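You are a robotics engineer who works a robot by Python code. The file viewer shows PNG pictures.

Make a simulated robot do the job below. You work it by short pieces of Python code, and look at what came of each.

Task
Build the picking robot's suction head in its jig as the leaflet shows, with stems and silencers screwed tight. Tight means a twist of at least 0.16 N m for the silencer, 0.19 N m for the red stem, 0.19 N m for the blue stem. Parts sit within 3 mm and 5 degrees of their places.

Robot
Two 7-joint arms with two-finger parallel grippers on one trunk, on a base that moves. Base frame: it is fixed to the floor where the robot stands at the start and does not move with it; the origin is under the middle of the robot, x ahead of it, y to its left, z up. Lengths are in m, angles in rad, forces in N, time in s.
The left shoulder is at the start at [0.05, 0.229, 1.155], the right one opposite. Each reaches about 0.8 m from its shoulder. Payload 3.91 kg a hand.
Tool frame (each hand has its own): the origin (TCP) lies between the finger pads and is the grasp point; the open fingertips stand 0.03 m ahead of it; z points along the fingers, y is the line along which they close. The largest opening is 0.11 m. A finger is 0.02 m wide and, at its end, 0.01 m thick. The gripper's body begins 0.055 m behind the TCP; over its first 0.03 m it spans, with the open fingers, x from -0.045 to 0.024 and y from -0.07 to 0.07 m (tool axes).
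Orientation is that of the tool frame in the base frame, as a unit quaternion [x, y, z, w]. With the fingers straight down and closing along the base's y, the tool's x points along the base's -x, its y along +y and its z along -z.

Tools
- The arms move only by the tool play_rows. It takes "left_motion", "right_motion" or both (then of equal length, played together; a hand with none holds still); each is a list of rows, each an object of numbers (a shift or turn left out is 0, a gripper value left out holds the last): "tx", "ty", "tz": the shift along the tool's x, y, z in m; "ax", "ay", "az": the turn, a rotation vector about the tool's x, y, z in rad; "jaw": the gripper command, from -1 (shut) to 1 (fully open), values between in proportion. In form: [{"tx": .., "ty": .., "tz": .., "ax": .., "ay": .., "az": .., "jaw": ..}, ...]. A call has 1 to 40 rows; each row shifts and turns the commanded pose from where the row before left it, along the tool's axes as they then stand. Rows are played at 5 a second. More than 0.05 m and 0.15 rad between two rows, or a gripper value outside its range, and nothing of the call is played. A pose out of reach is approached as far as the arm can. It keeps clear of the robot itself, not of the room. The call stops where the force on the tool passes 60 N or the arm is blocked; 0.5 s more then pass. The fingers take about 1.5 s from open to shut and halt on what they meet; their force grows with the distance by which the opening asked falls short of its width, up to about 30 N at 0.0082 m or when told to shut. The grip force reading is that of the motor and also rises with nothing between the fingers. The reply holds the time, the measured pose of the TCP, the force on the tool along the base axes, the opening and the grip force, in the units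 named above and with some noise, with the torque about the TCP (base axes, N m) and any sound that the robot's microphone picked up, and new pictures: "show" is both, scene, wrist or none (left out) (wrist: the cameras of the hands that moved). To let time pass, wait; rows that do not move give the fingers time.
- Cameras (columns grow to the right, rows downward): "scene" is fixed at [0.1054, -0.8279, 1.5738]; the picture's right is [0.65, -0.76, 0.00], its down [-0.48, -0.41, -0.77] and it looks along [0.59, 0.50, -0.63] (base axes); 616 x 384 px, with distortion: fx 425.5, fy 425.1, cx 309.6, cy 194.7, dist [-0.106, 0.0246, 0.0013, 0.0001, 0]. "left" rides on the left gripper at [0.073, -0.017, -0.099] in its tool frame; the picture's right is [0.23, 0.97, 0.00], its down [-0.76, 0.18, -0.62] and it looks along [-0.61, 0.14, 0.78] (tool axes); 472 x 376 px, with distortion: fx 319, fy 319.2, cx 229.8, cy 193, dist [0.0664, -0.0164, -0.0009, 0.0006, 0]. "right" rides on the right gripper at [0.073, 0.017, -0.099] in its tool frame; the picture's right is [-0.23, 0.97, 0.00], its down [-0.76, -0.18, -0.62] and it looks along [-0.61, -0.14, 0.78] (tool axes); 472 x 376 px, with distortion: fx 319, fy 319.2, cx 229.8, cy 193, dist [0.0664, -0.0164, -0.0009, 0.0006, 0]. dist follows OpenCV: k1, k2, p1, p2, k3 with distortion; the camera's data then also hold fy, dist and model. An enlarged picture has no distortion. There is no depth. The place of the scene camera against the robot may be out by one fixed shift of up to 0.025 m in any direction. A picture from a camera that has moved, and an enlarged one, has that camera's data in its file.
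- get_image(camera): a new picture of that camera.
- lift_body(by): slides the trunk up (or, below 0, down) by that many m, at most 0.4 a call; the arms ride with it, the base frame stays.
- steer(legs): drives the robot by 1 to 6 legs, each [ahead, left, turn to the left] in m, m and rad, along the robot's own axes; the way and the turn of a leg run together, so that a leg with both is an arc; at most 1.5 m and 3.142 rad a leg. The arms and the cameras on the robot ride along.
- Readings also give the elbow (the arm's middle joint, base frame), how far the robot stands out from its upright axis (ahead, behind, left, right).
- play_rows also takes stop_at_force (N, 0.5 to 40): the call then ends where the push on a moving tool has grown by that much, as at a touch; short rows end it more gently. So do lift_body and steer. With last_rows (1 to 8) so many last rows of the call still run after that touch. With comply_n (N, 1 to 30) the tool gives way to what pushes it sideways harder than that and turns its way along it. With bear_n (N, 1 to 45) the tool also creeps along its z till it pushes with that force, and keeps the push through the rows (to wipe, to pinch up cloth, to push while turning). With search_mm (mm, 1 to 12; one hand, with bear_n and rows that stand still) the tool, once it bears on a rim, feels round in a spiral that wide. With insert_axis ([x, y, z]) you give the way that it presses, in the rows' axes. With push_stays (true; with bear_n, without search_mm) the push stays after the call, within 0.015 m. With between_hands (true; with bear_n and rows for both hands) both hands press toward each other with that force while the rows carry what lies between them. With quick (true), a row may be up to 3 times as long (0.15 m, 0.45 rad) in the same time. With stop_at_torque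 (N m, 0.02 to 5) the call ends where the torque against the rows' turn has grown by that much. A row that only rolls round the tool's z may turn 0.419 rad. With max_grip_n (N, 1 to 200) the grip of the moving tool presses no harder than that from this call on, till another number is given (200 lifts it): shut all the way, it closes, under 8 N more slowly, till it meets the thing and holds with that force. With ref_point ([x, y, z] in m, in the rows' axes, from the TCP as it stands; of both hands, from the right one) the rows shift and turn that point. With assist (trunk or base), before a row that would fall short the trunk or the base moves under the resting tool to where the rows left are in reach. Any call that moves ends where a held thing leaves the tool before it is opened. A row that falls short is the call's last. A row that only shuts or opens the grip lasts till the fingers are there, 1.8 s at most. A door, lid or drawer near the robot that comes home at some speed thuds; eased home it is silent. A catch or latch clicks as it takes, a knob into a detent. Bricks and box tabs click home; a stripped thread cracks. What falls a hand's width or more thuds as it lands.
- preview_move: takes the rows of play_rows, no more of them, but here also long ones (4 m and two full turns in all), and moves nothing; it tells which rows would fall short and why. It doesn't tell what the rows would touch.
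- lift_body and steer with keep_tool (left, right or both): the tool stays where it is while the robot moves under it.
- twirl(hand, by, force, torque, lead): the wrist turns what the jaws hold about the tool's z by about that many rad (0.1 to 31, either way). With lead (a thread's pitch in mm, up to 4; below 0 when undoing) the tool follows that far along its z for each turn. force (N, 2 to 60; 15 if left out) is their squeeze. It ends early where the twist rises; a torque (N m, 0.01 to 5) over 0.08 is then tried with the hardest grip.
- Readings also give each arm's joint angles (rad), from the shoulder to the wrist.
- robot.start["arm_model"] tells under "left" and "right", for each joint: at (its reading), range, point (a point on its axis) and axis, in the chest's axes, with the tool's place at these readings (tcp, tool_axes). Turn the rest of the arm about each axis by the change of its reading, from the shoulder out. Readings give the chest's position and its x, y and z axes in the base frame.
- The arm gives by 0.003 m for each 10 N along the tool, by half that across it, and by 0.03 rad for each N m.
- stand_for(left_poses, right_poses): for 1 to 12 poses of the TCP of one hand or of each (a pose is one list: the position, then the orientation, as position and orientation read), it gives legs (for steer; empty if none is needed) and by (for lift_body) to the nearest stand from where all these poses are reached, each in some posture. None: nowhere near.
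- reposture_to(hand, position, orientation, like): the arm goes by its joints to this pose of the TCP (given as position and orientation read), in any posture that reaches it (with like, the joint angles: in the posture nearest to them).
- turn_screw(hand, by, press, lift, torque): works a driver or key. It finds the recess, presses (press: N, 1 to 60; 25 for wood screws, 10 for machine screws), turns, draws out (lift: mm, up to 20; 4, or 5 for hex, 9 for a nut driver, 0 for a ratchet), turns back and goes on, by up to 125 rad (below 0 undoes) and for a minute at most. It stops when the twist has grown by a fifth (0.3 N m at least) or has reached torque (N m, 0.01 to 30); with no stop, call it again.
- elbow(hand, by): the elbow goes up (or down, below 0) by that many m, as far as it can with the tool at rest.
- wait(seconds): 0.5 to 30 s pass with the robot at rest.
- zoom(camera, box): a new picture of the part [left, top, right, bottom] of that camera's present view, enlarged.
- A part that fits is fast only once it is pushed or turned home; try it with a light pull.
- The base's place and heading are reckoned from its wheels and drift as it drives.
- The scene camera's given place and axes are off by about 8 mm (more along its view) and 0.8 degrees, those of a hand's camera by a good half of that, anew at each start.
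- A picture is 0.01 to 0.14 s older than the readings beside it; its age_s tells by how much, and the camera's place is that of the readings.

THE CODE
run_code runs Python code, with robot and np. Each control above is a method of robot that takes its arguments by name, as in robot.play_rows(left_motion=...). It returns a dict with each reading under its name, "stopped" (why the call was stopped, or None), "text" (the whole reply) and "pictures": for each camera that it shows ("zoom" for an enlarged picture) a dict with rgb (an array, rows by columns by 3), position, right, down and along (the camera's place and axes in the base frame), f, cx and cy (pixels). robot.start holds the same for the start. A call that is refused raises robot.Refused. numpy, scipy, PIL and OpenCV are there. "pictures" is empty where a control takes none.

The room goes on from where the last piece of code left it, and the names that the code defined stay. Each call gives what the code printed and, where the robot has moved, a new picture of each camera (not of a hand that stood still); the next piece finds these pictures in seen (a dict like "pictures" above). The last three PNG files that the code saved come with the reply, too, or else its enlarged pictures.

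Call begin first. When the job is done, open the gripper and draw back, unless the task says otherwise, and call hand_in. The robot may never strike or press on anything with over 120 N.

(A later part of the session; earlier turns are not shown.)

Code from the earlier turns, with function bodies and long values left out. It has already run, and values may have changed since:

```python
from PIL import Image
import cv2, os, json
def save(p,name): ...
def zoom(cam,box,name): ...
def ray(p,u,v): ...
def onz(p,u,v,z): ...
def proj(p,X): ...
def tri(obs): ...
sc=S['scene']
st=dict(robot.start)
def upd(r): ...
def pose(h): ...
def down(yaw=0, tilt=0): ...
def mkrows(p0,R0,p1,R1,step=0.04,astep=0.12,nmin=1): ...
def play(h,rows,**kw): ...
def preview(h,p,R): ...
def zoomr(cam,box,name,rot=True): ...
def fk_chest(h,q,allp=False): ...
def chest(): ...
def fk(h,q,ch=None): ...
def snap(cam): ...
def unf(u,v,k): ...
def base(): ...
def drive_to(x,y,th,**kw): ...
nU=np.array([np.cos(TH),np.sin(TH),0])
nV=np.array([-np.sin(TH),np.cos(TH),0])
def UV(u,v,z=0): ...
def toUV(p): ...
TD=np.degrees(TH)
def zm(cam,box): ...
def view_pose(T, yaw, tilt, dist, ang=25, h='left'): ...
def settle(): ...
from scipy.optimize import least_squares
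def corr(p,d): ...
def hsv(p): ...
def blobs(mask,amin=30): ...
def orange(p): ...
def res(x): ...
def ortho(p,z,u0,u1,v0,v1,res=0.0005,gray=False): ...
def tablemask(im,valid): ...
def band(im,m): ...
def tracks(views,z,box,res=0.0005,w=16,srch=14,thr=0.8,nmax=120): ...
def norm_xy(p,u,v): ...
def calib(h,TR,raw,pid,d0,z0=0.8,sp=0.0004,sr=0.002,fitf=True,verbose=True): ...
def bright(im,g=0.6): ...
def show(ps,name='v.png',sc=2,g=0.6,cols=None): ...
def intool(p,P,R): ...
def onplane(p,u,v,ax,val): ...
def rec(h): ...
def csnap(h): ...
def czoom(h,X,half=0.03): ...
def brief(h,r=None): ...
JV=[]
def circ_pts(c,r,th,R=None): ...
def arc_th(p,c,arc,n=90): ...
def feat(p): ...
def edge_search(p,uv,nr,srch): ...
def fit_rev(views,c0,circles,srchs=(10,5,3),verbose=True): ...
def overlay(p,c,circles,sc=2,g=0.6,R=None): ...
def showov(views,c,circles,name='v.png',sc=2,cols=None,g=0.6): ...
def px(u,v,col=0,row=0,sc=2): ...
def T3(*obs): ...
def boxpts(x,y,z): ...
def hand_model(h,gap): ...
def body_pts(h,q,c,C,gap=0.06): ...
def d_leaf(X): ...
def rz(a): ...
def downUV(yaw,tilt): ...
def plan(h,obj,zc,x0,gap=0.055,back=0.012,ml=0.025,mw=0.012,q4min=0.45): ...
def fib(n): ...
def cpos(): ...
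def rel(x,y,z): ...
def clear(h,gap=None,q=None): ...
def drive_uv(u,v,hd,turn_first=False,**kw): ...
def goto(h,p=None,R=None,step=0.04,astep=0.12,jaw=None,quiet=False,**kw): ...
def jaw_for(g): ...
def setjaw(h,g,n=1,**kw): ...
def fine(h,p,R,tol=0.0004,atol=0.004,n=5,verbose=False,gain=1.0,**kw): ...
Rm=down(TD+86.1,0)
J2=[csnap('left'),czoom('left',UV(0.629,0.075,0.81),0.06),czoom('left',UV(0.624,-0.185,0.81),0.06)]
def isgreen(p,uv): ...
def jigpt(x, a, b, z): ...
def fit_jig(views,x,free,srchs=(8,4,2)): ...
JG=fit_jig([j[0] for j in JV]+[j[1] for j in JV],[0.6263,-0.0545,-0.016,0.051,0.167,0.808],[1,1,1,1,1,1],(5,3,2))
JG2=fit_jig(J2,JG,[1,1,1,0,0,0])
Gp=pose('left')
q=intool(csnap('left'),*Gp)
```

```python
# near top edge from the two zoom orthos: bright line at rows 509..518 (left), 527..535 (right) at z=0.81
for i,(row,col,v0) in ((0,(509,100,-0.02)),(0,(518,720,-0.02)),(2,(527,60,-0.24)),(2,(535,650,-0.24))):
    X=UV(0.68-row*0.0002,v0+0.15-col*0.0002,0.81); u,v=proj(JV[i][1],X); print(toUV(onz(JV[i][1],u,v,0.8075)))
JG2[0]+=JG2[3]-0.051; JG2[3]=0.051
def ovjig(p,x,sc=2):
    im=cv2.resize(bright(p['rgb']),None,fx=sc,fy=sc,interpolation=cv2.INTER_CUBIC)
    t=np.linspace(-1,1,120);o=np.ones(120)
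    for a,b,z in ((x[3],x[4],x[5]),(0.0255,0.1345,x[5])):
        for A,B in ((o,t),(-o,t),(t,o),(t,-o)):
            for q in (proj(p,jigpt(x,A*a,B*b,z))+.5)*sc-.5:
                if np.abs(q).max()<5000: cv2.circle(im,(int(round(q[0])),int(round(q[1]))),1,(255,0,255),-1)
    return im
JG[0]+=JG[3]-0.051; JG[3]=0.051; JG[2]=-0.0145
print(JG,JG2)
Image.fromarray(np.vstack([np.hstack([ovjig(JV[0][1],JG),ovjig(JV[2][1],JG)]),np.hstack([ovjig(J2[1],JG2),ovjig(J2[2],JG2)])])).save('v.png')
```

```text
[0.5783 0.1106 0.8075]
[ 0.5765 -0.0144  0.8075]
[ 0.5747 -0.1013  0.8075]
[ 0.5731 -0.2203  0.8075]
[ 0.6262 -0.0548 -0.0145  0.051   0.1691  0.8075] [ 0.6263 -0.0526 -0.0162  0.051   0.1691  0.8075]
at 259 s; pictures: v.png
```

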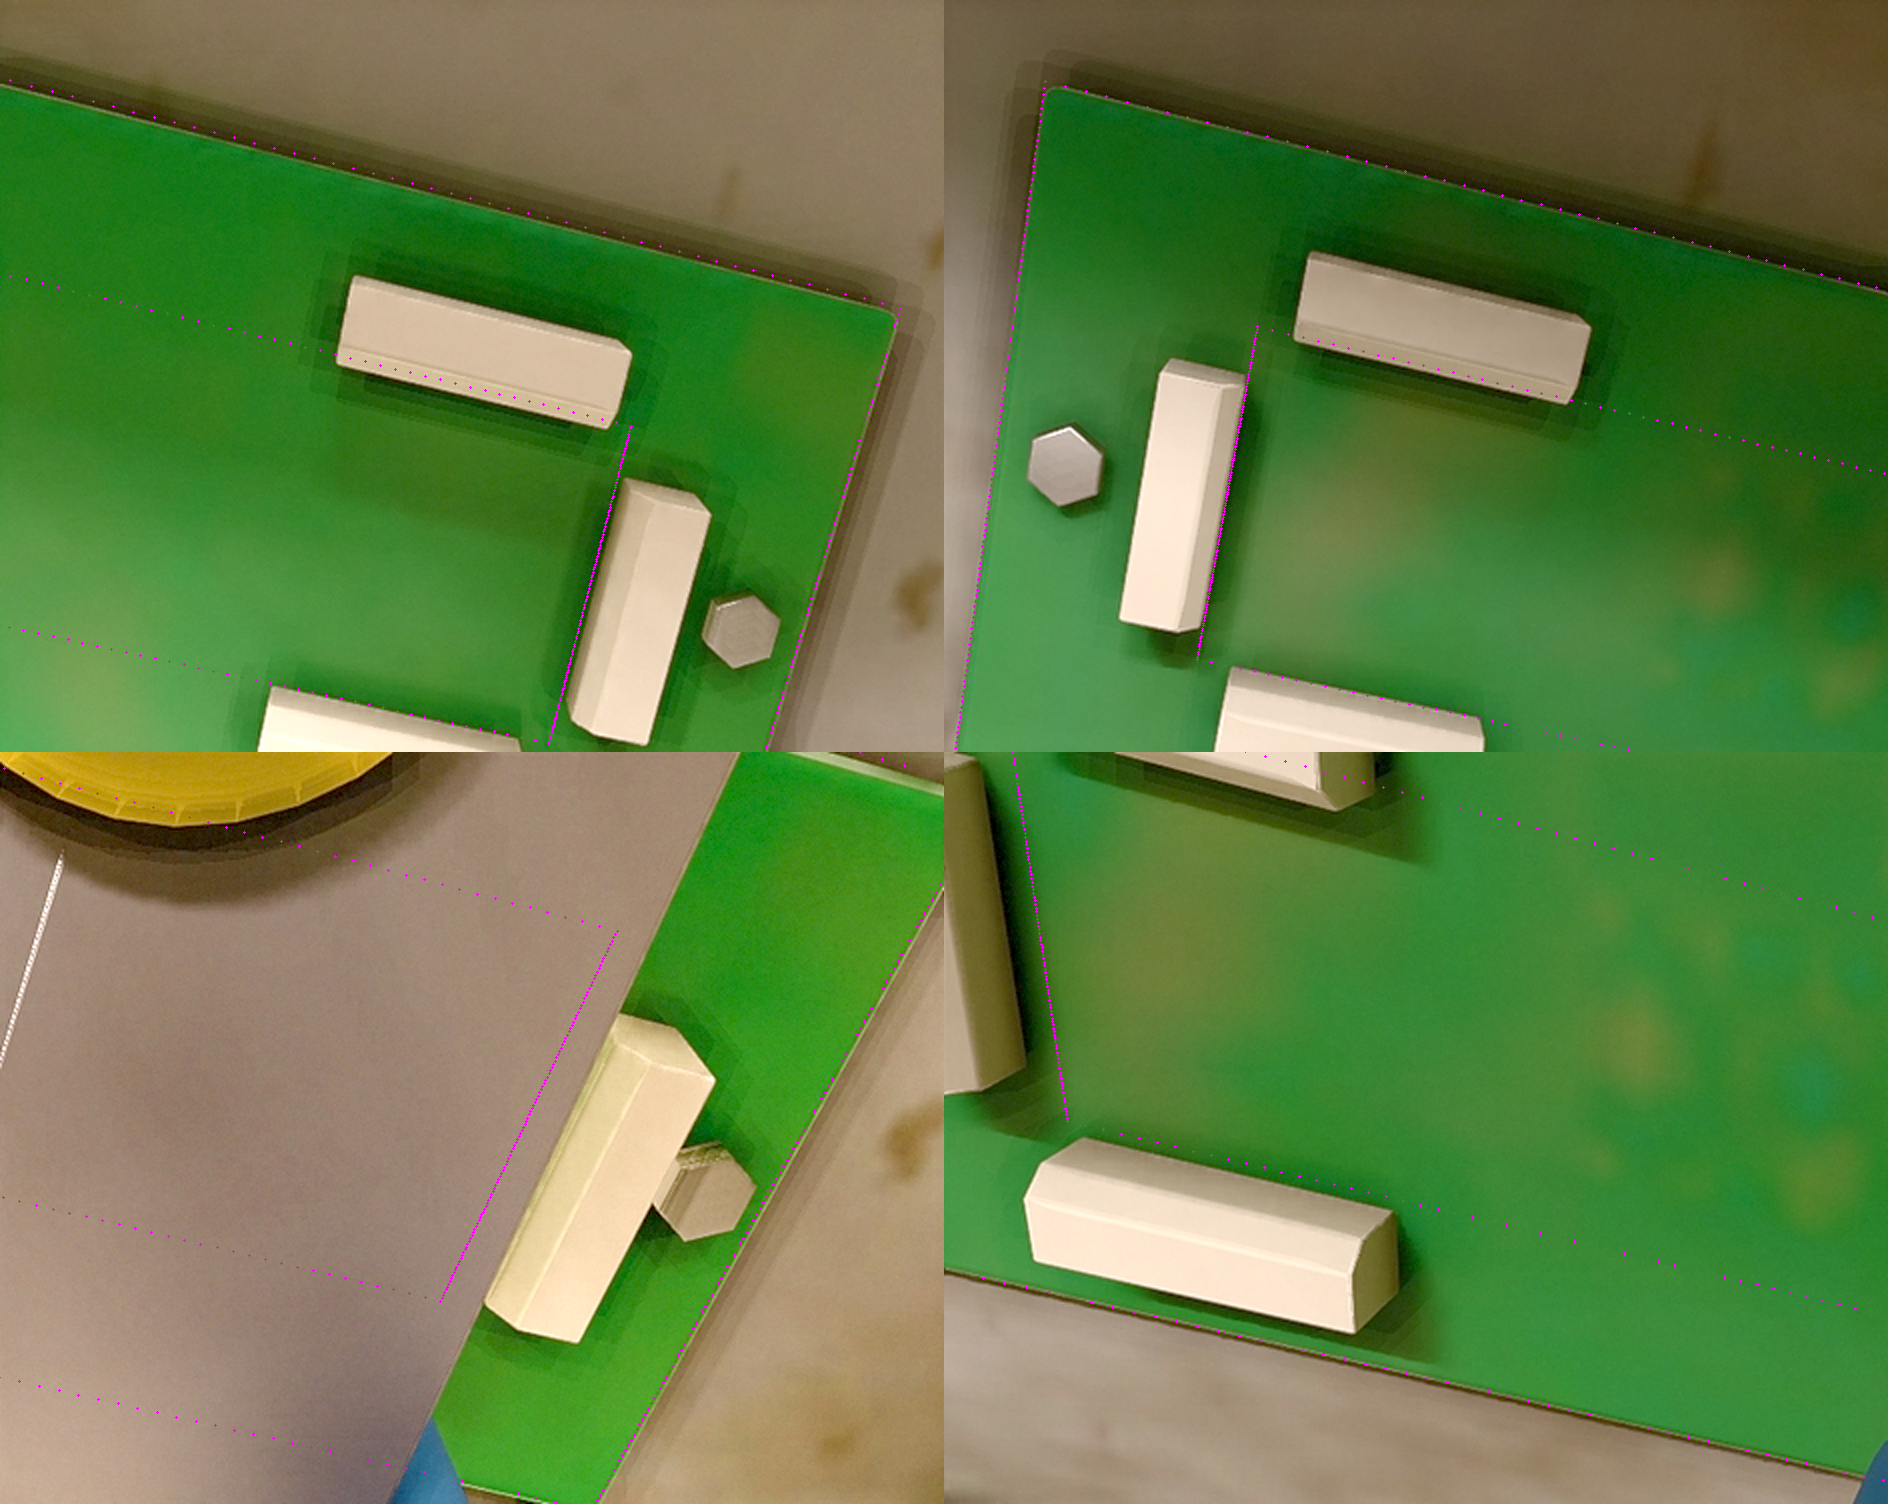

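```python
JC=UV(0.6272,-0.0533); Rj=down(TD-90+np.degrees(-0.015),0)
goto('left',UV(0.61,-0.02,0.97),down(TD-45,0),step=0.015,astep=0.07,quiet=True)
goto('left',JC+[0,0,0.90],Rj,step=0.012,astep=0.07); settle()
P,R=pose('left'); z=czoom('left',P+R.apply([0.002,0,0]),0.035)
c,k=fit_rev([z],P+R.apply([0.003,0.001,0]),[(0.0088,P[2],'all','z')],srchs=(20,10,4))
print('hole in tool',R.inv().apply(np.r_[c,k[0][1]]-P))
c,k=fit_rev([z],P+R.apply([0.003,0.001,0]),[(0.0088,P[2],'all','r')],srchs=(20,10,4))
print('hole in tool',R.inv().apply(np.r_[c,k[0][1]]-P))
f=csnap('left'); showov([z,f],c,k); q=intool(f,P,R)
for u,v in ((188,2),(168,180),(388,2),(320,150)): print(onplane(q,u,v,2,0.0))
```

```text
l t 264.9 uvz [ 0.6256 -0.0532  0.8988] z [ 0.003 -0.003 -1.   ] yaw -91.1 F [ -0.1   0.3 -14.4] T [-0.    0.02 -0.01] gap 0.0501 gf 29.6 q [ 0.94  1.69 -1.61  2.05  1.29 -0.95 -0.26] el [0.55 0.18 1.27] 
axis uv [ 0.6262 -0.0466] circles [(np.float64(0.0088), np.float64(0.9028))] med res 0.19
hole in tool [ 0.007   0.0004 -0.004 ]
axis uv [ 0.6269 -0.0494] circles [(np.float64(0.0092), np.float64(0.8988))] med res 0.19
hole in tool [ 0.0041  0.0011 -0.    ]
[ 0.0549 -0.0238  0.    ]
[-0.0019 -0.0229  0.    ]
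[0.0659 0.0252 0.    ]
[0.0225 0.0261 0.    ]
at 265 s; pictures: scene, left, v.png
```

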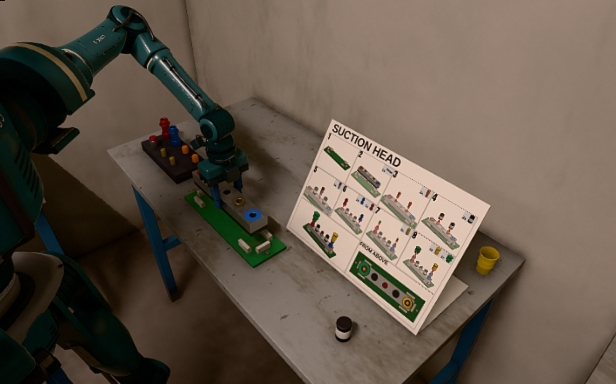

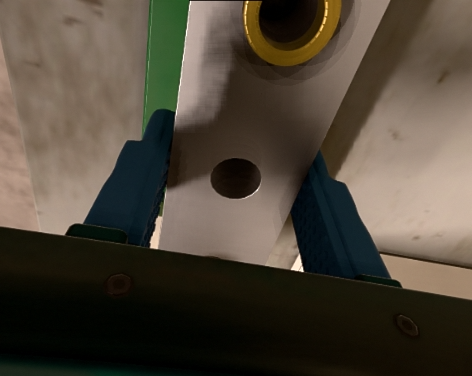

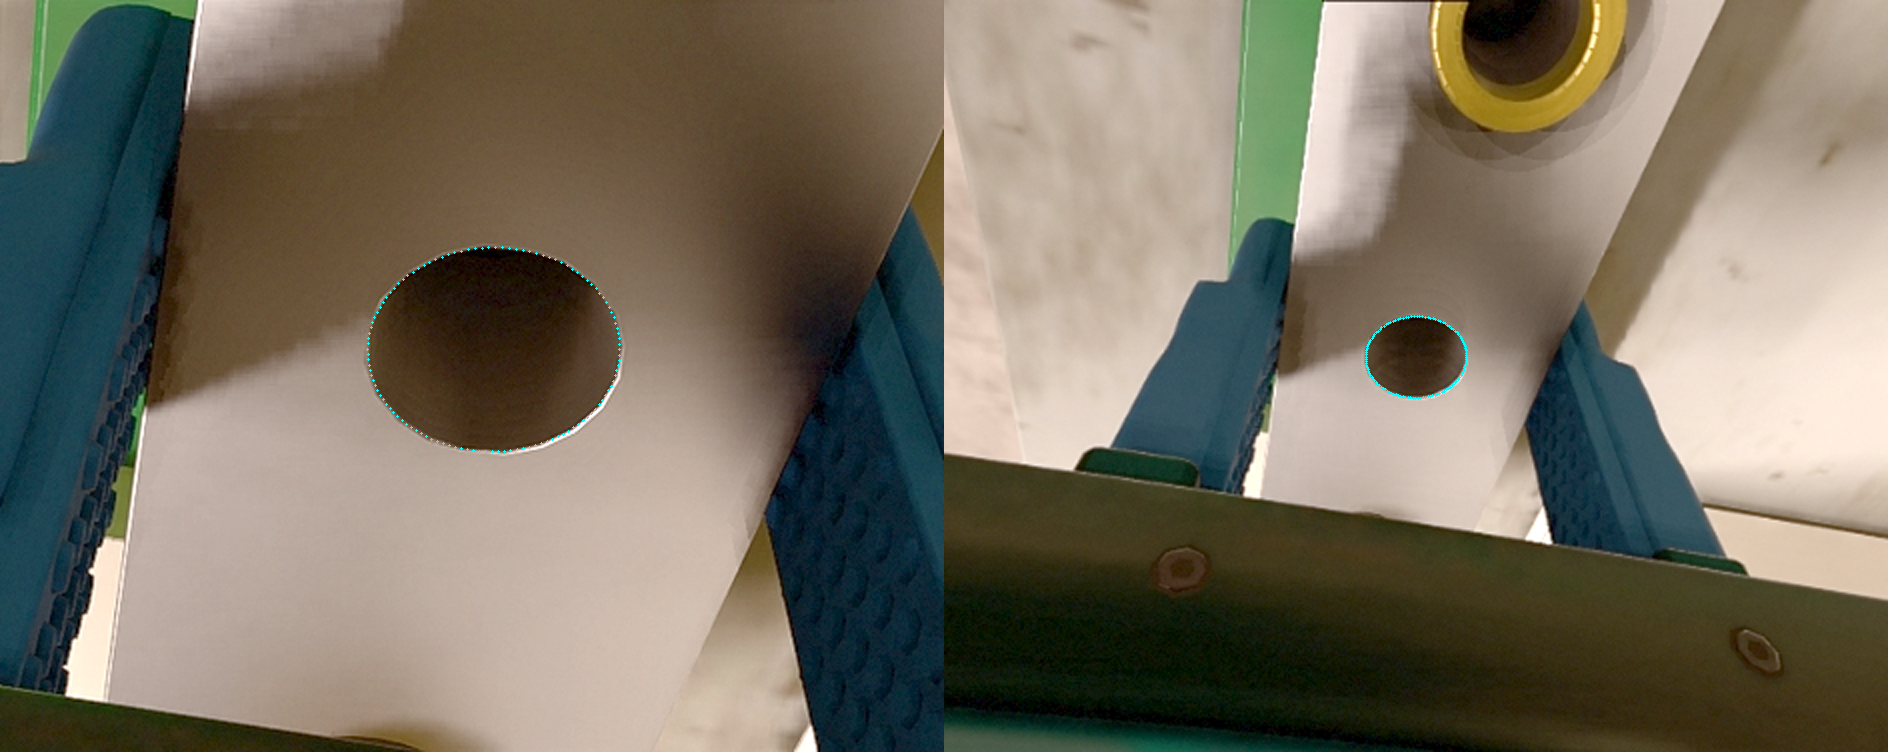

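```python
for zz in (0.0,0.002):
  for (pic,pts) in ((f,[px(1323,1,1),px(1262,497,1)]),(f,[px(1723,1,1),px(1584,298,1),px(1478,528,1)]),(z,[px(195,1),px(108,700)]),(z,[px(943,128),px(766,514),px(655,750)])):
    print(zz,[onplane(intool(pic,P,R),u,v,2,zz)[:2].round(4) for u,v in pts])
Image.fromarray(ovjig(f,JG2)).save('v.png')
```

```text
0.0 [array([ 0.0553, -0.0236]), array([-0.0396, -0.0227])]
0.0 [array([0.0663, 0.0253]), array([0.0229, 0.0258]), array([-0.0389,  0.0263])]
0.0 [array([ 0.0263, -0.0235]), array([-0.0398, -0.0228])]
0.0 [array([0.0288, 0.0256]), array([-0.0061,  0.0258]), array([-0.0353,  0.0258])]
0.002 [array([ 0.055 , -0.0237]), array([-0.042 , -0.0228])]
0.002 [array([0.0662, 0.0262]), array([0.0219, 0.0267]), array([-0.0412,  0.0272])]
0.002 [array([ 0.0254, -0.0237]), array([-0.0422, -0.0229])]
0.002 [array([0.0279, 0.0265]), array([-0.0077,  0.0267]), array([-0.0375,  0.0267])]
at 265 s; pictures: v.png
```

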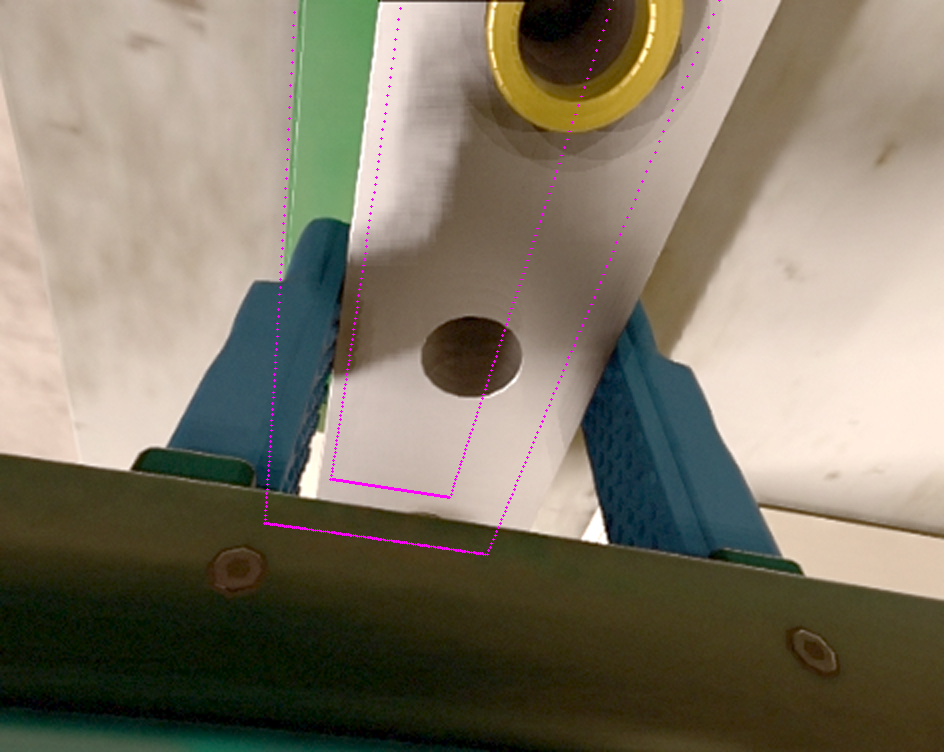

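```python
Rj2=down(TD-90+np.degrees(-0.015-0.008),0); TC=UV(0.6261,-0.0563)
goto('left',TC+[0,0,0.874],Rj2,step=0.008,quiet=True)
print(fine('left',TC+[0,0,0.874],Rj2,tol=0.0009,atol=0.005,n=6)); brief('left')
r=goto('left',TC+[0,0,0.846],Rj2,step=0.002,stop_at_force=7); upd(robot.wait(seconds=0.7)); brief('left')
```

```text
(array([ 0.5554, -0.3003, -0.5   ]), array([ 1.2826, -1.534 ,  1.0325]))
l t 268.0 uvz [ 0.6255 -0.056   0.8745] z [ 0.001  0.002 -1.   ] yaw -91.3 F [  0.7  -0.8 -13.2] T [-0.01  0.01  0.  ] gap 0.0501 gf 30.4 q [ 0.91  1.63 -1.64  2.    1.25 -0.9  -0.23] el [0.56 0.16 1.26] 
l t 271.7 uvz [ 0.6253 -0.0574  0.8508] z [ 0.003 -0.003 -1.   ] yaw -91.1 F [  2.4  -3.3 -10.9] T [-0.13 -0.    0.15] gap 0.0501 gf 30.1 q [ 0.87  1.58 -1.66  1.94  1.22 -0.84 -0.21] el [0.56 0.15 1.25] STOP: stopped in row 15 (left hand): the force on the tool changed by as much as was asked; the commanded pose now lies on the row's line, as far along as the tool got
l t 272.4 uvz [ 0.6253 -0.0574  0.8508] z [ 0.003 -0.003 -1.   ] yaw -91.1 F [  1.   -2.7 -11.6] T [-0.14 -0.    0.15] gap 0.0501 gf 29.6 q [ 0.87  1.58 -1.66  1.94  1.22 -0.84 -0.21] el [0.56 0.15 1.25]
at 272 s; pictures: scene, left
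```

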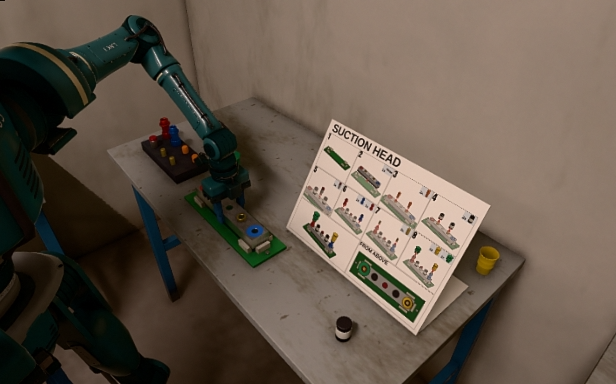

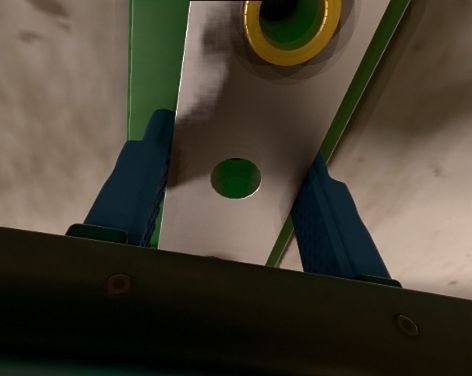

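```python
r=play('left',[{'tz':0.001}]*4+[{}]*2,stop_at_force=11); upd(robot.wait(seconds=0.5)); brief('left')
setjaw('left',0.08); settle(); brief('left')
goto('left',pose('left')[0]+[0,0,0.08],step=0.015)
goto('left',UV(0.57,-0.053,1.02),down(TD,5),jaw=1); settle()
K=[csnap('left'),czoom('left',UV(0.629,0.06,0.84),0.06),czoom('left',UV(0.624,-0.165,0.84),0.06)]
u,v=proj(sc,UV(0.627,-0.053,0.83)); s_=zm('scene',[u-70,v-45,u+70,v+45])
show(K[1:],'w.png'); show([s_],'v.png')
```

```text
l t 274.6 uvz [ 0.6254 -0.0573  0.8508] z [ 0.002 -0.004 -1.   ] yaw -91.1 F [ -1.3  -1.8 -12.1] T [ 0.08 -0.04  0.05] gap 0.0501 gf 30.0 q [ 0.86  1.58 -1.66  1.94  1.22 -0.84 -0.21] el [0.56 0.15 1.25] 
l t 276.6 uvz [ 0.6255 -0.056   0.8491] z [ 0.002 -0.001 -1.   ] yaw -91.1 F [-0.1 -0.1 -1. ] T [-0.01  0.04 -0.02] gap 0.0802 gf 0.1 q [ 0.86  1.57 -1.66  1.94  1.22 -0.84 -0.21] el [0.56 0.15 1.24] 
l t 278.3 uvz [ 0.6249 -0.0572  0.9287] z [ 0.002 -0.004 -1.   ] yaw -91.1 F [-0.2  0.4  1.1] T [ 0.    0.   -0.02] gap 0.0802 gf 0.0 q [ 0.94  1.74 -1.52  2.1   1.35 -1.02 -0.29] el [0.54 0.18 1.28] 
l t 281.5 uvz [ 0.5701 -0.0534  1.0207] z [-0.09   0.003 -0.996] yaw 0.1 F [ 0.4  0.4 -0.2] T [0.02 0.01 0.01] gap 0.1102 gf 0.0 q [ 1.07  1.93 -1.38  2.34  1.59 -1.28  1.29] el [0.5  0.22 1.31]
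at 282 s; pictures: scene, left, w.png, v.png
```

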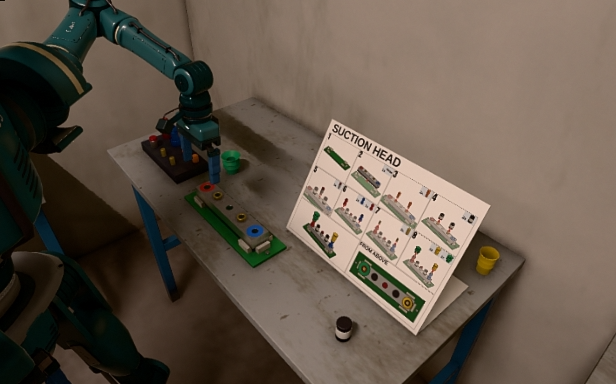

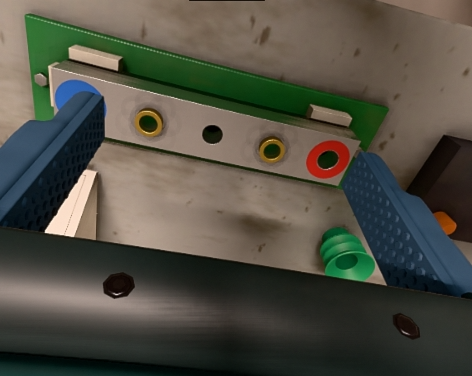

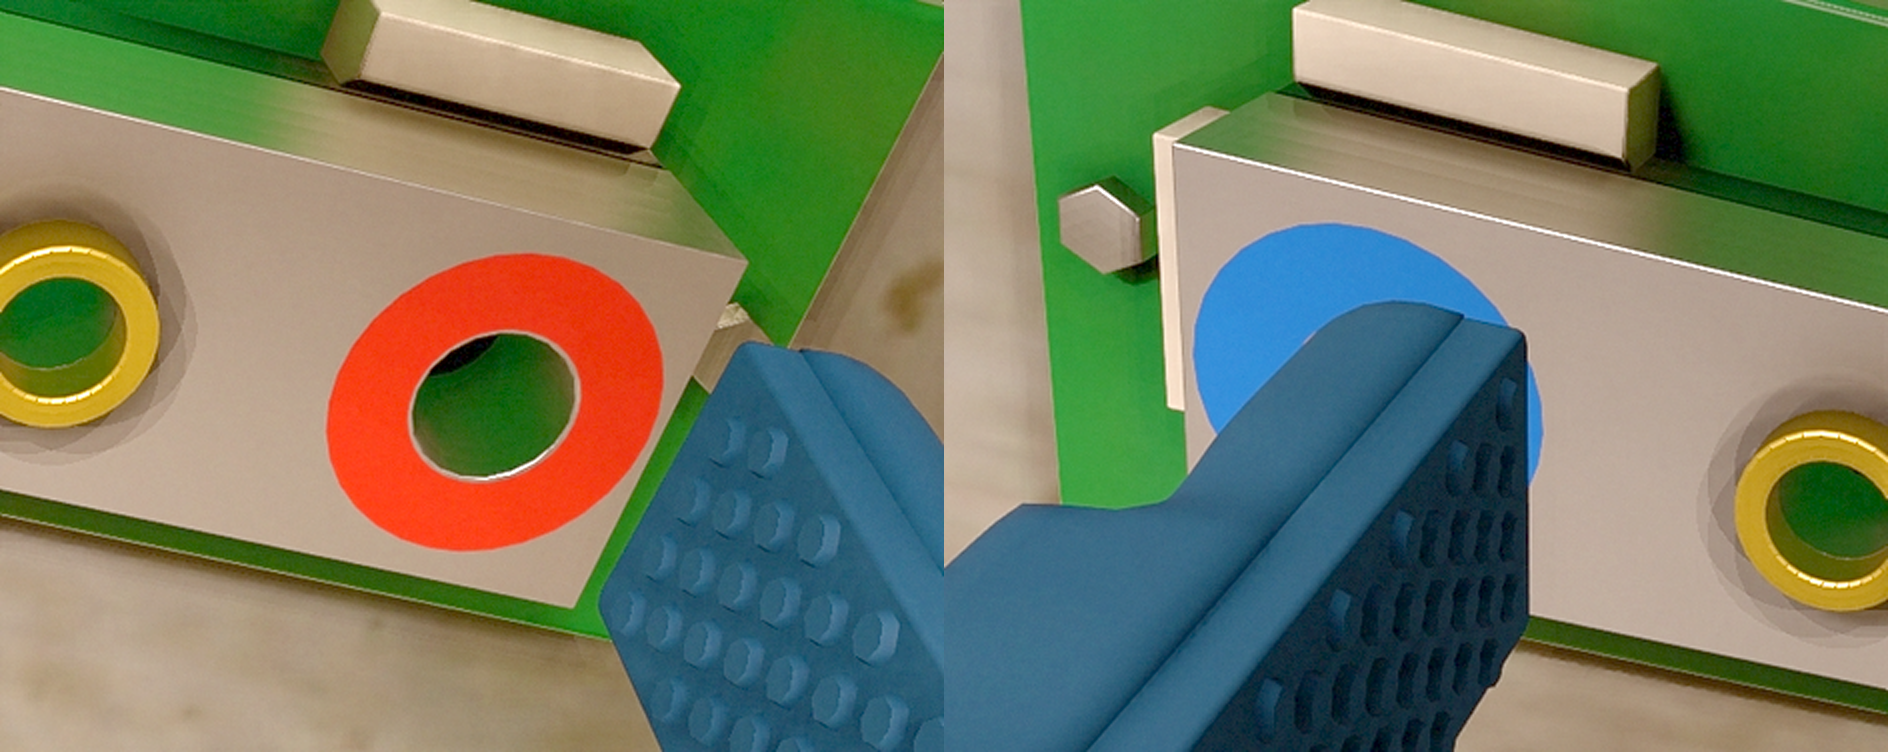

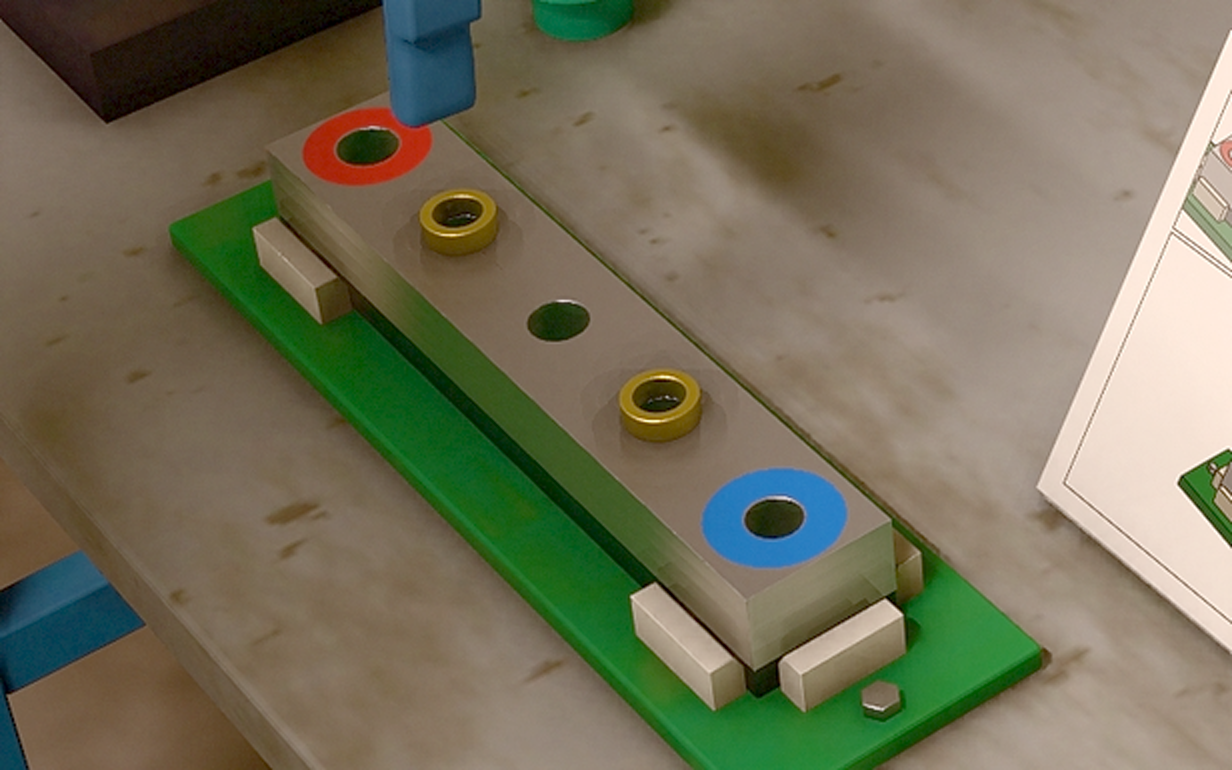

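```python
goto('left',UV(0.60,0.08,0.98),down(TD-80,-12),quiet=True); settle()
K2=[czoom('left',UV(0.629,0.06,0.85),0.04),czoom('left',UV(0.625,-0.165,0.85),0.04),csnap('left')]
goto('left',UV(0.60,-0.16,0.98),down(TD+0,0),quiet=True); settle()
K3=[czoom('left',UV(0.625,-0.165,0.85),0.04)]
c,k=fit_rev([K[1],K2[0]],UV(0.629,0.06),[(0.02,0.849,'all','rz')],srchs=(15,6,3))
c,k=fit_rev([K3[0],K2[1]],UV(0.625,-0.165),[(0.02,0.849,'all','rz')],srchs=(15,6,3))
showov([K3[0],K2[1]],c,k)
```

```text
axis uv [0.6283 0.0583] circles [(np.float64(0.0203), np.float64(0.8516))] med res 0.87
axis uv [ 0.6247 -0.1675] circles [(np.float64(0.0203), np.float64(0.8511))] med res 0.18
at 289 s; pictures: scene, left, v.png
```

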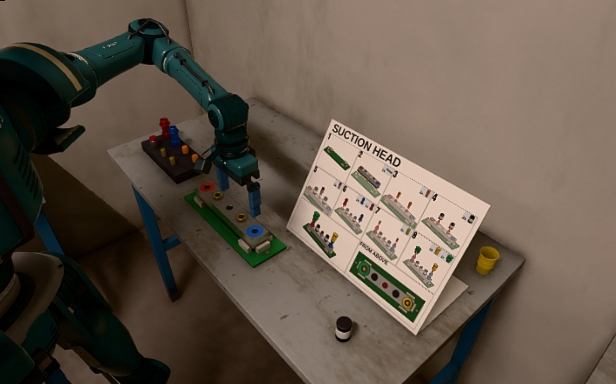

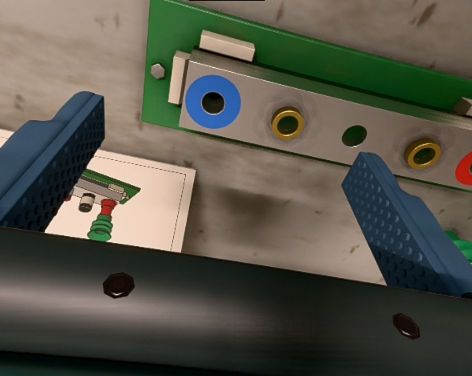

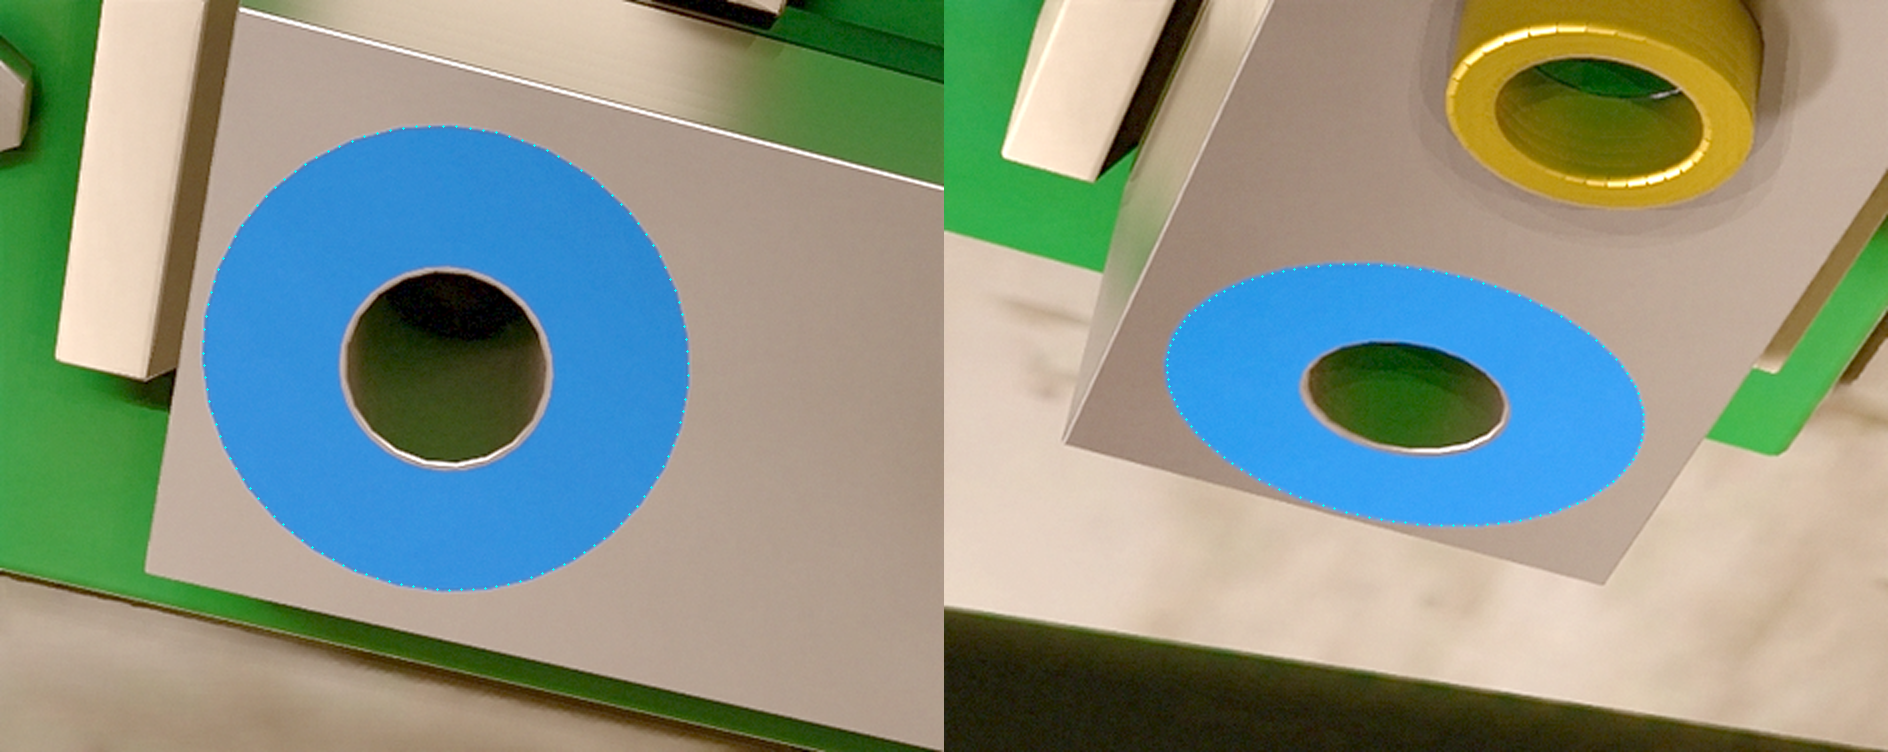

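```python
goto('left',UV(0.62,-0.16,1.17),down(TD,0))
upd(robot.lift_body(by=0.024)); print(st['trunk travel left (down, up)'])
drive_uv(0.20,-0.37,-80,turn_first=True); brief('left'); print(clear('left'))
for u in (0.22,0.235,0.245,0.255,0.265):
    r=drive_uv(u,-0.37,cpos()[1])
    if r['stopped']: break
```

```text
l t 290.1 uvz [ 0.6206 -0.1597  1.1699] z [-0.     0.004 -1.   ] yaw -0.1 F [ 1.7  0.2 -0.4] T [ 0.01 -0.01 -0.02] gap 0.1102 gf 0.0 q [ 1.44  1.46 -1.09  2.08  1.74 -1.88  1.52] el [0.59 0.12 1.26] 
[-0.503, 0.0]
drive dt 3.6 chest (array([ 0.1997, -0.3685,  1.2822]), np.float64(-80.27115375654896)) None
l t 294.6 uvz [ 0.6319 -0.6403  1.1931] z [ 0.     0.002 -1.   ] yaw -30.0 F [-0.1  1.   0.2] T [ 0.01 -0.01  0.01] gap 0.1102 gf 0.1 q [ 1.55  1.46 -1.19  2.08  1.75 -1.89  1.52] el [ 0.74 -0.38  1.29] 
{'leaf_hand': np.float64(0.213), 'leaf_arm': np.float64(0.182), 'wall': np.float64(0.278), 'low': np.float64(0.363)}
drive dt 1.2 chest (array([ 0.2199, -0.3707,  1.2833]), np.float64(-80.28261158202682)) None
drive dt 1.4 chest (array([ 0.2334, -0.3693,  1.2825]), np.float64(-80.29406947441771)) None
drive dt 1.1 chest (array([ 0.2454, -0.3692,  1.2828]), np.float64(-80.29406947441771)) None
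drive dt 0.7 chest (array([ 0.2569, -0.3711,  1.2826]), np.float64(-80.29406947441771)) None
drive dt 0.6 chest (array([ 0.265 , -0.3681,  1.2825]), np.float64(-80.29406947441771)) None
at 300 s; pictures: scene, right, left
```

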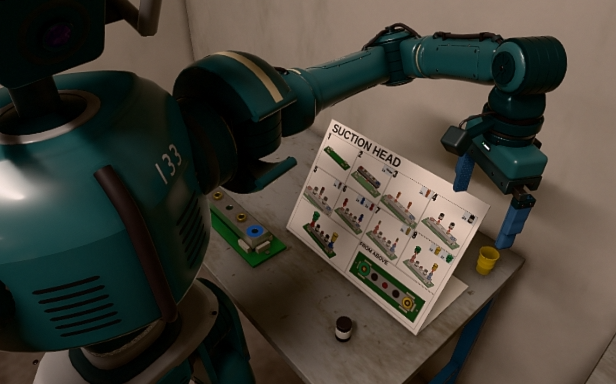

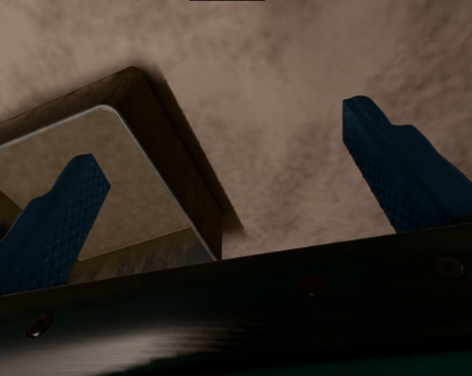

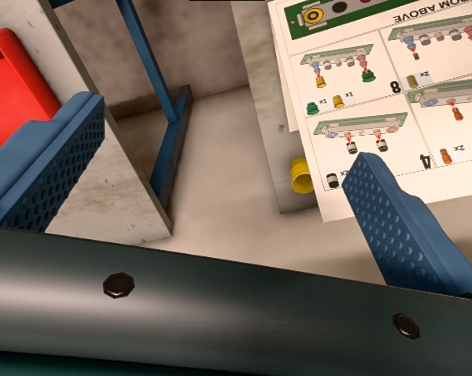

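```python
A=[csnap('left')]
for pp,yaw in ((UV(0.84,-0.56,1.2),-10),(UV(0.84,-0.38,1.2),0),(UV(0.80,-0.22,1.2),0)):
    goto('left',pp,down(TD+yaw,0)); settle(); A.append(csnap('left')); print(clear('left'))
show(A,cols=2)
```

```text
l t 301.2 uvz [ 0.8377 -0.5613  1.1997] z [-0.002 -0.002 -1.   ] yaw -10.1 F [-0.4 -0.4 -0.2] T [-0.01  0.01  0.02] gap 0.1102 gf 0.0 q [ 1.49  1.79 -1.16  1.84  1.68 -1.89  1.3 ] el [ 0.79 -0.28  1.3 ] 
{'leaf_hand': np.float64(0.103), 'leaf_arm': np.float64(0.169), 'wall': np.float64(0.206), 'low': np.float64(0.371)}
l t 303.7 uvz [ 0.8403 -0.3797  1.2017] z [ 0.002  0.    -1.   ] yaw 0.3 F [ 0.   0.  -0.2] T [-0.01 -0.01 -0.04] gap 0.1102 gf 0.0 q [ 1.37  2.41 -1.17  2.02  1.82 -1.74  1.07] el [ 0.68 -0.13  1.34] 
{'leaf_hand': np.float64(0.105), 'leaf_arm': np.float64(0.259), 'wall': np.float64(0.205), 'low': np.float64(0.372)}
l t 305.3 uvz [ 0.82   -0.3042  1.2015] z [ 0.002  0.    -1.   ] yaw 0.3 F [-0.1 -1.3 -0.3] T [ 0.   -0.01  0.  ] gap 0.1102 gf 0.1 q [ 1.68  2.56 -1.18  2.06  1.7  -2.01  0.91] el [ 0.64 -0.1   1.26] 
Traceback (most recent call last):
  File "code55", line 4, in <module>
    goto('left',pp,down(TD+yaw,0)); settle(); A.append(csnap('left')); print(clear('left'))
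    ~~~~^^^^^^^^^^^^^^^^^^^^^^^^^^
  File "code41", line 13, in goto
    if bad: raise RuntimeError('fell short %.3f m %.3f rad: '%(e,a)+r['text'][-400:])
            ^^^^^^^^^^^^^^^^^^^^^^^^^^^^^^^^^^^^^^^^^^^^^^^^^^^^^^^^^^^^^^^^^^^^^^^^^
RuntimeError: fell short 0.087 m 0.005 rad: , 1.881, -1.536]
right_elbow: [-0.2979, -0.6059, 1.2749]
left joints allow a turn about the tool's z of: [3.84, -2.094]
trunk travel left (down, up): [-0.503, 0.0]
robot x, y, heading: [0.2031, -0.4068, -1.557]
stands out: [0.349, 0.295, 0.607, 0.57]
chest position: [0.2038, -0.4053, 1.2813]
chest axes: [[0.0143, -0.9999, -0.0002], [0.9999, 0.0143, 0.0003], [-0.0003, -0.0002, 1.0]]
stops so far: 1
at 305 s; pictures: scene, left
```

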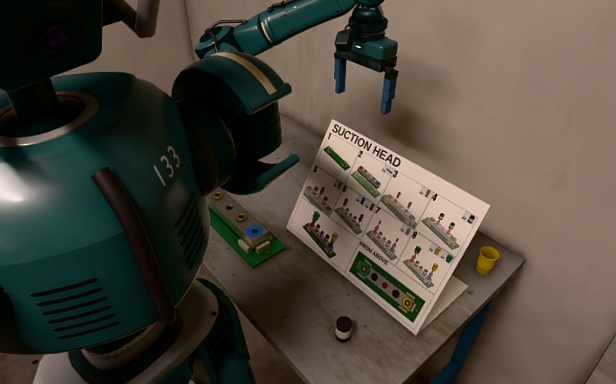

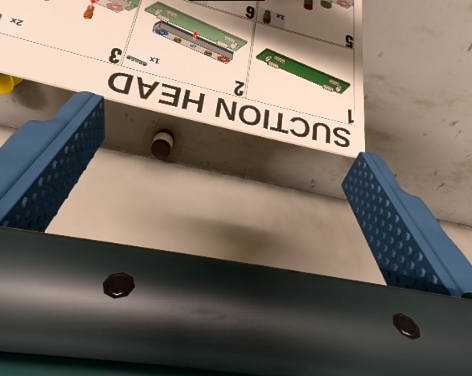

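```python
settle(); A.append(csnap('left')); show(A,cols=2)
```

```text
at 306 s; pictures: scene, v.png
```

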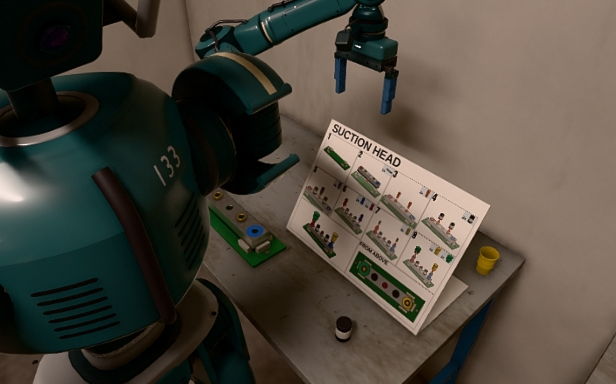

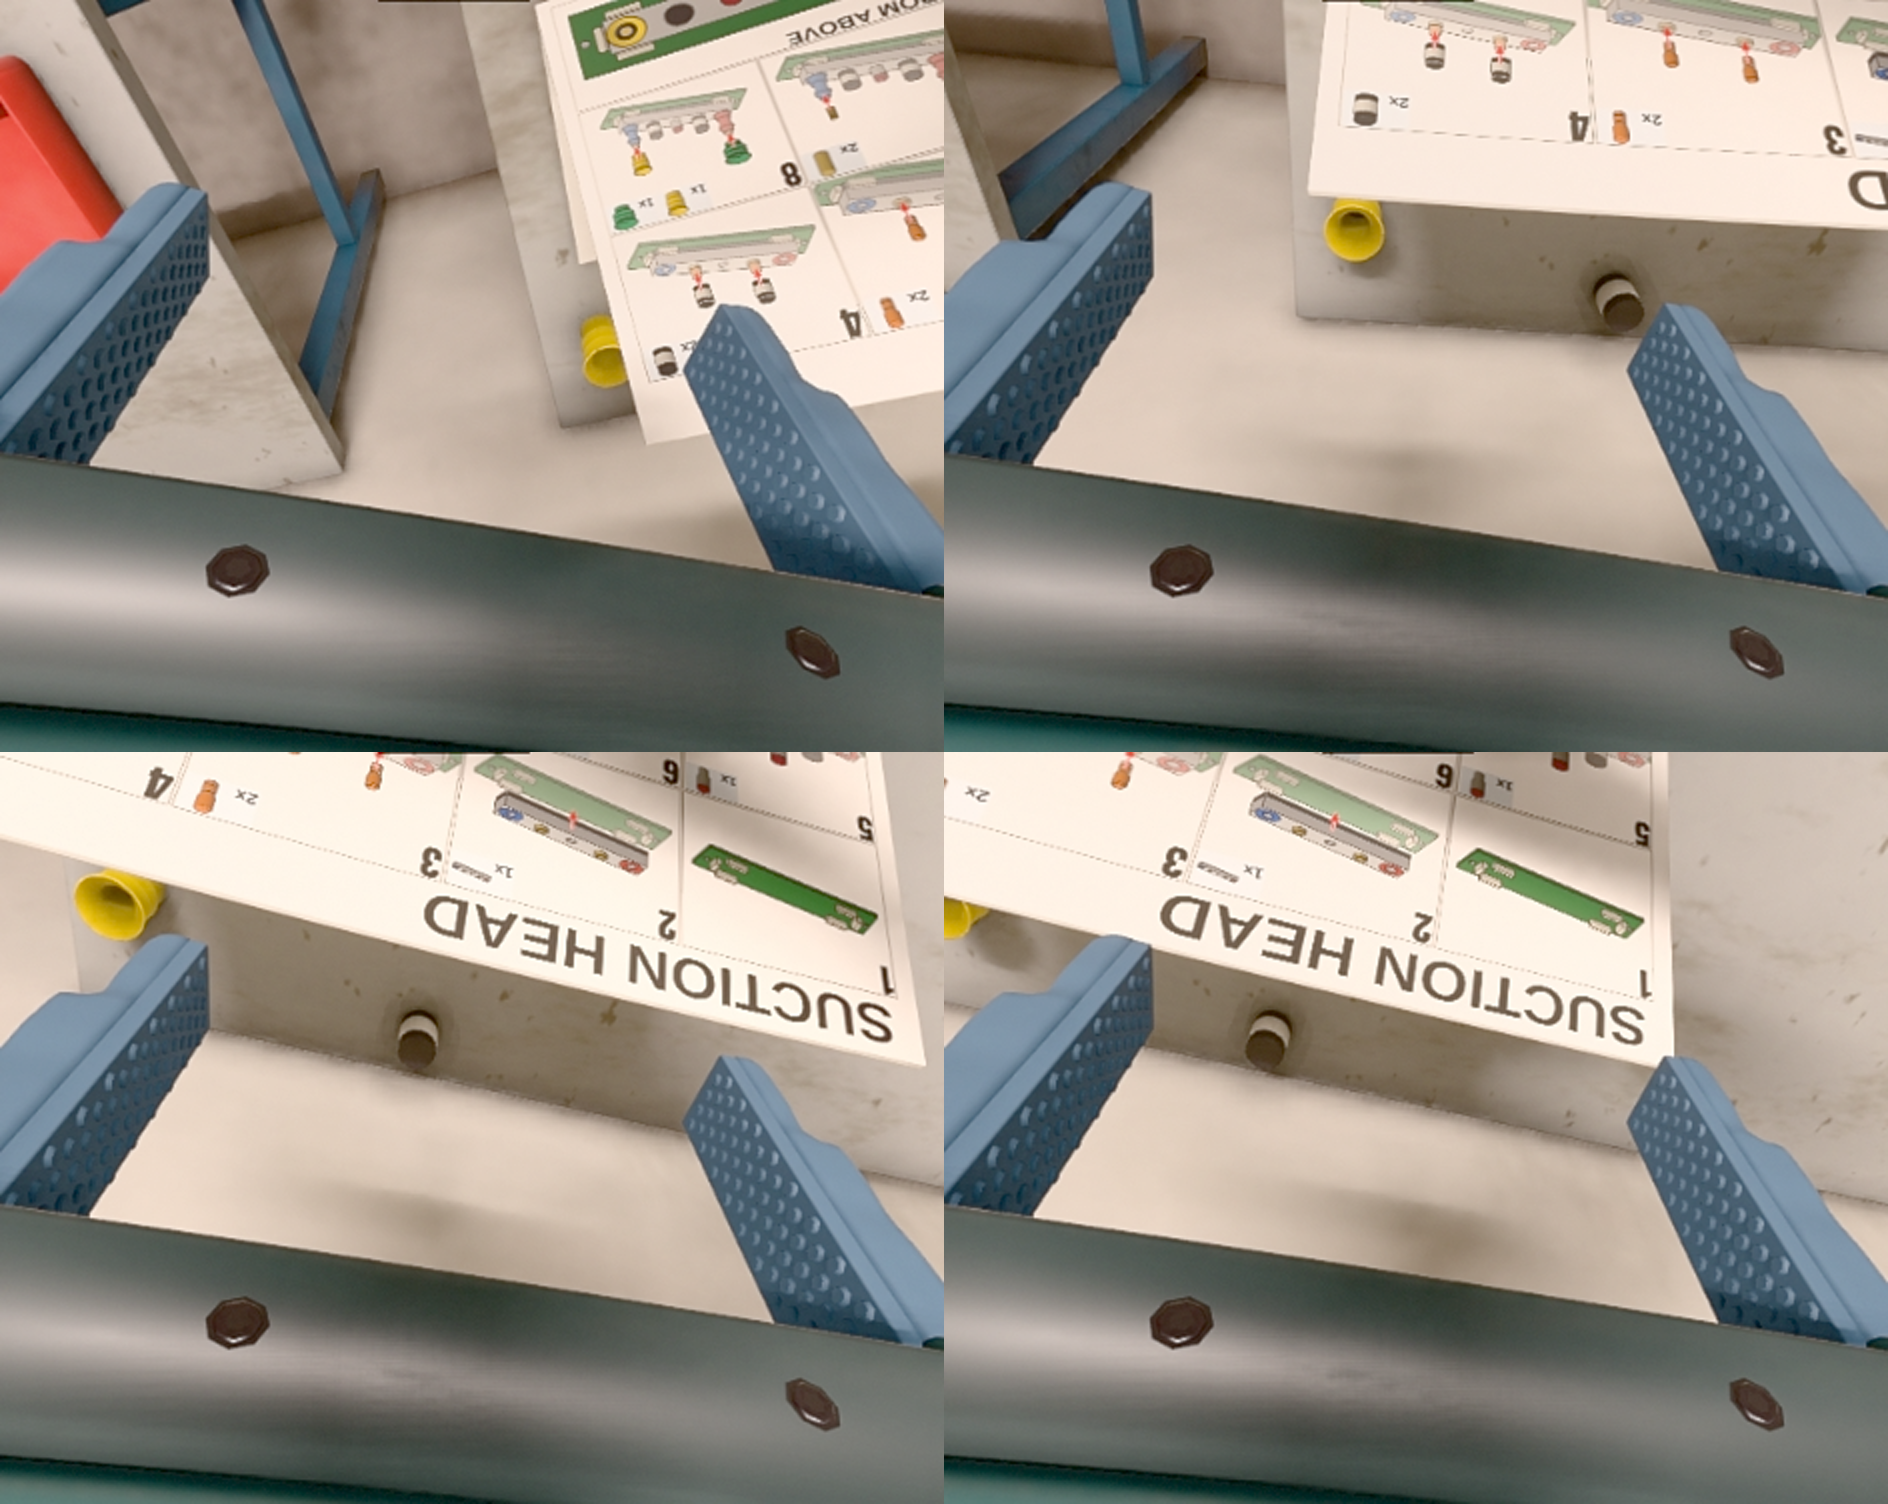

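```python
tr_=T3((A[0],*px(647,445)),(A[1],*px(1309,194,1))); print('top right',tr_)
print('top left',toUV(onz(A[2],*px(925,1065,0,1),tr_[0][2])))
print('sil',T3((A[1],*px(1622,311,1)),(A[2],*px(417,1049,0,1)),(A[3],*px(1266,1049,1,1))),toUV(onz(A[2],*px(417,1049,0,1),0.8455)))
print('cup top',T3((A[1],*px(1354,233,1)),(A[2],*px(110,906,0,1))))
print('table corner',toUV(onz(A[1],*px(1297,316,1),0.8)),toUV(onz(A[2],*px(500,1085,0,1),0.8)),'wall/floor',toUV(onz(A[0],*px(440,183),0.0)),'next table',toUV(onz(A[0],*px(344,472),0.8)))
print(cpos())
```

```text
top right (array([ 0.8622, -0.5959,  1.0618]), array([0.1, 0.1]))
top left [ 0.8683 -0.1734  1.0618]
sil (array([ 1.0407, -0.3699,  0.8366]), array([1.2, 0.9, 1.5])) [ 1.0357 -0.3696  0.8455]
cup top (array([ 0.9726, -0.5917,  0.8542]), array([1.7, 1.7]))
table corner [ 1.0832 -0.6469  0.8   ] [ 1.0825 -0.2845  0.8   ] wall/floor [ 1.0826 -0.7998  0.    ] next table [ 1.0742 -0.8873  0.8   ]
(array([ 0.2641, -0.3688,  1.2812]), np.float64(-80.29979844541933))
at 306 s; pictures: none, as the robot has not moved
```

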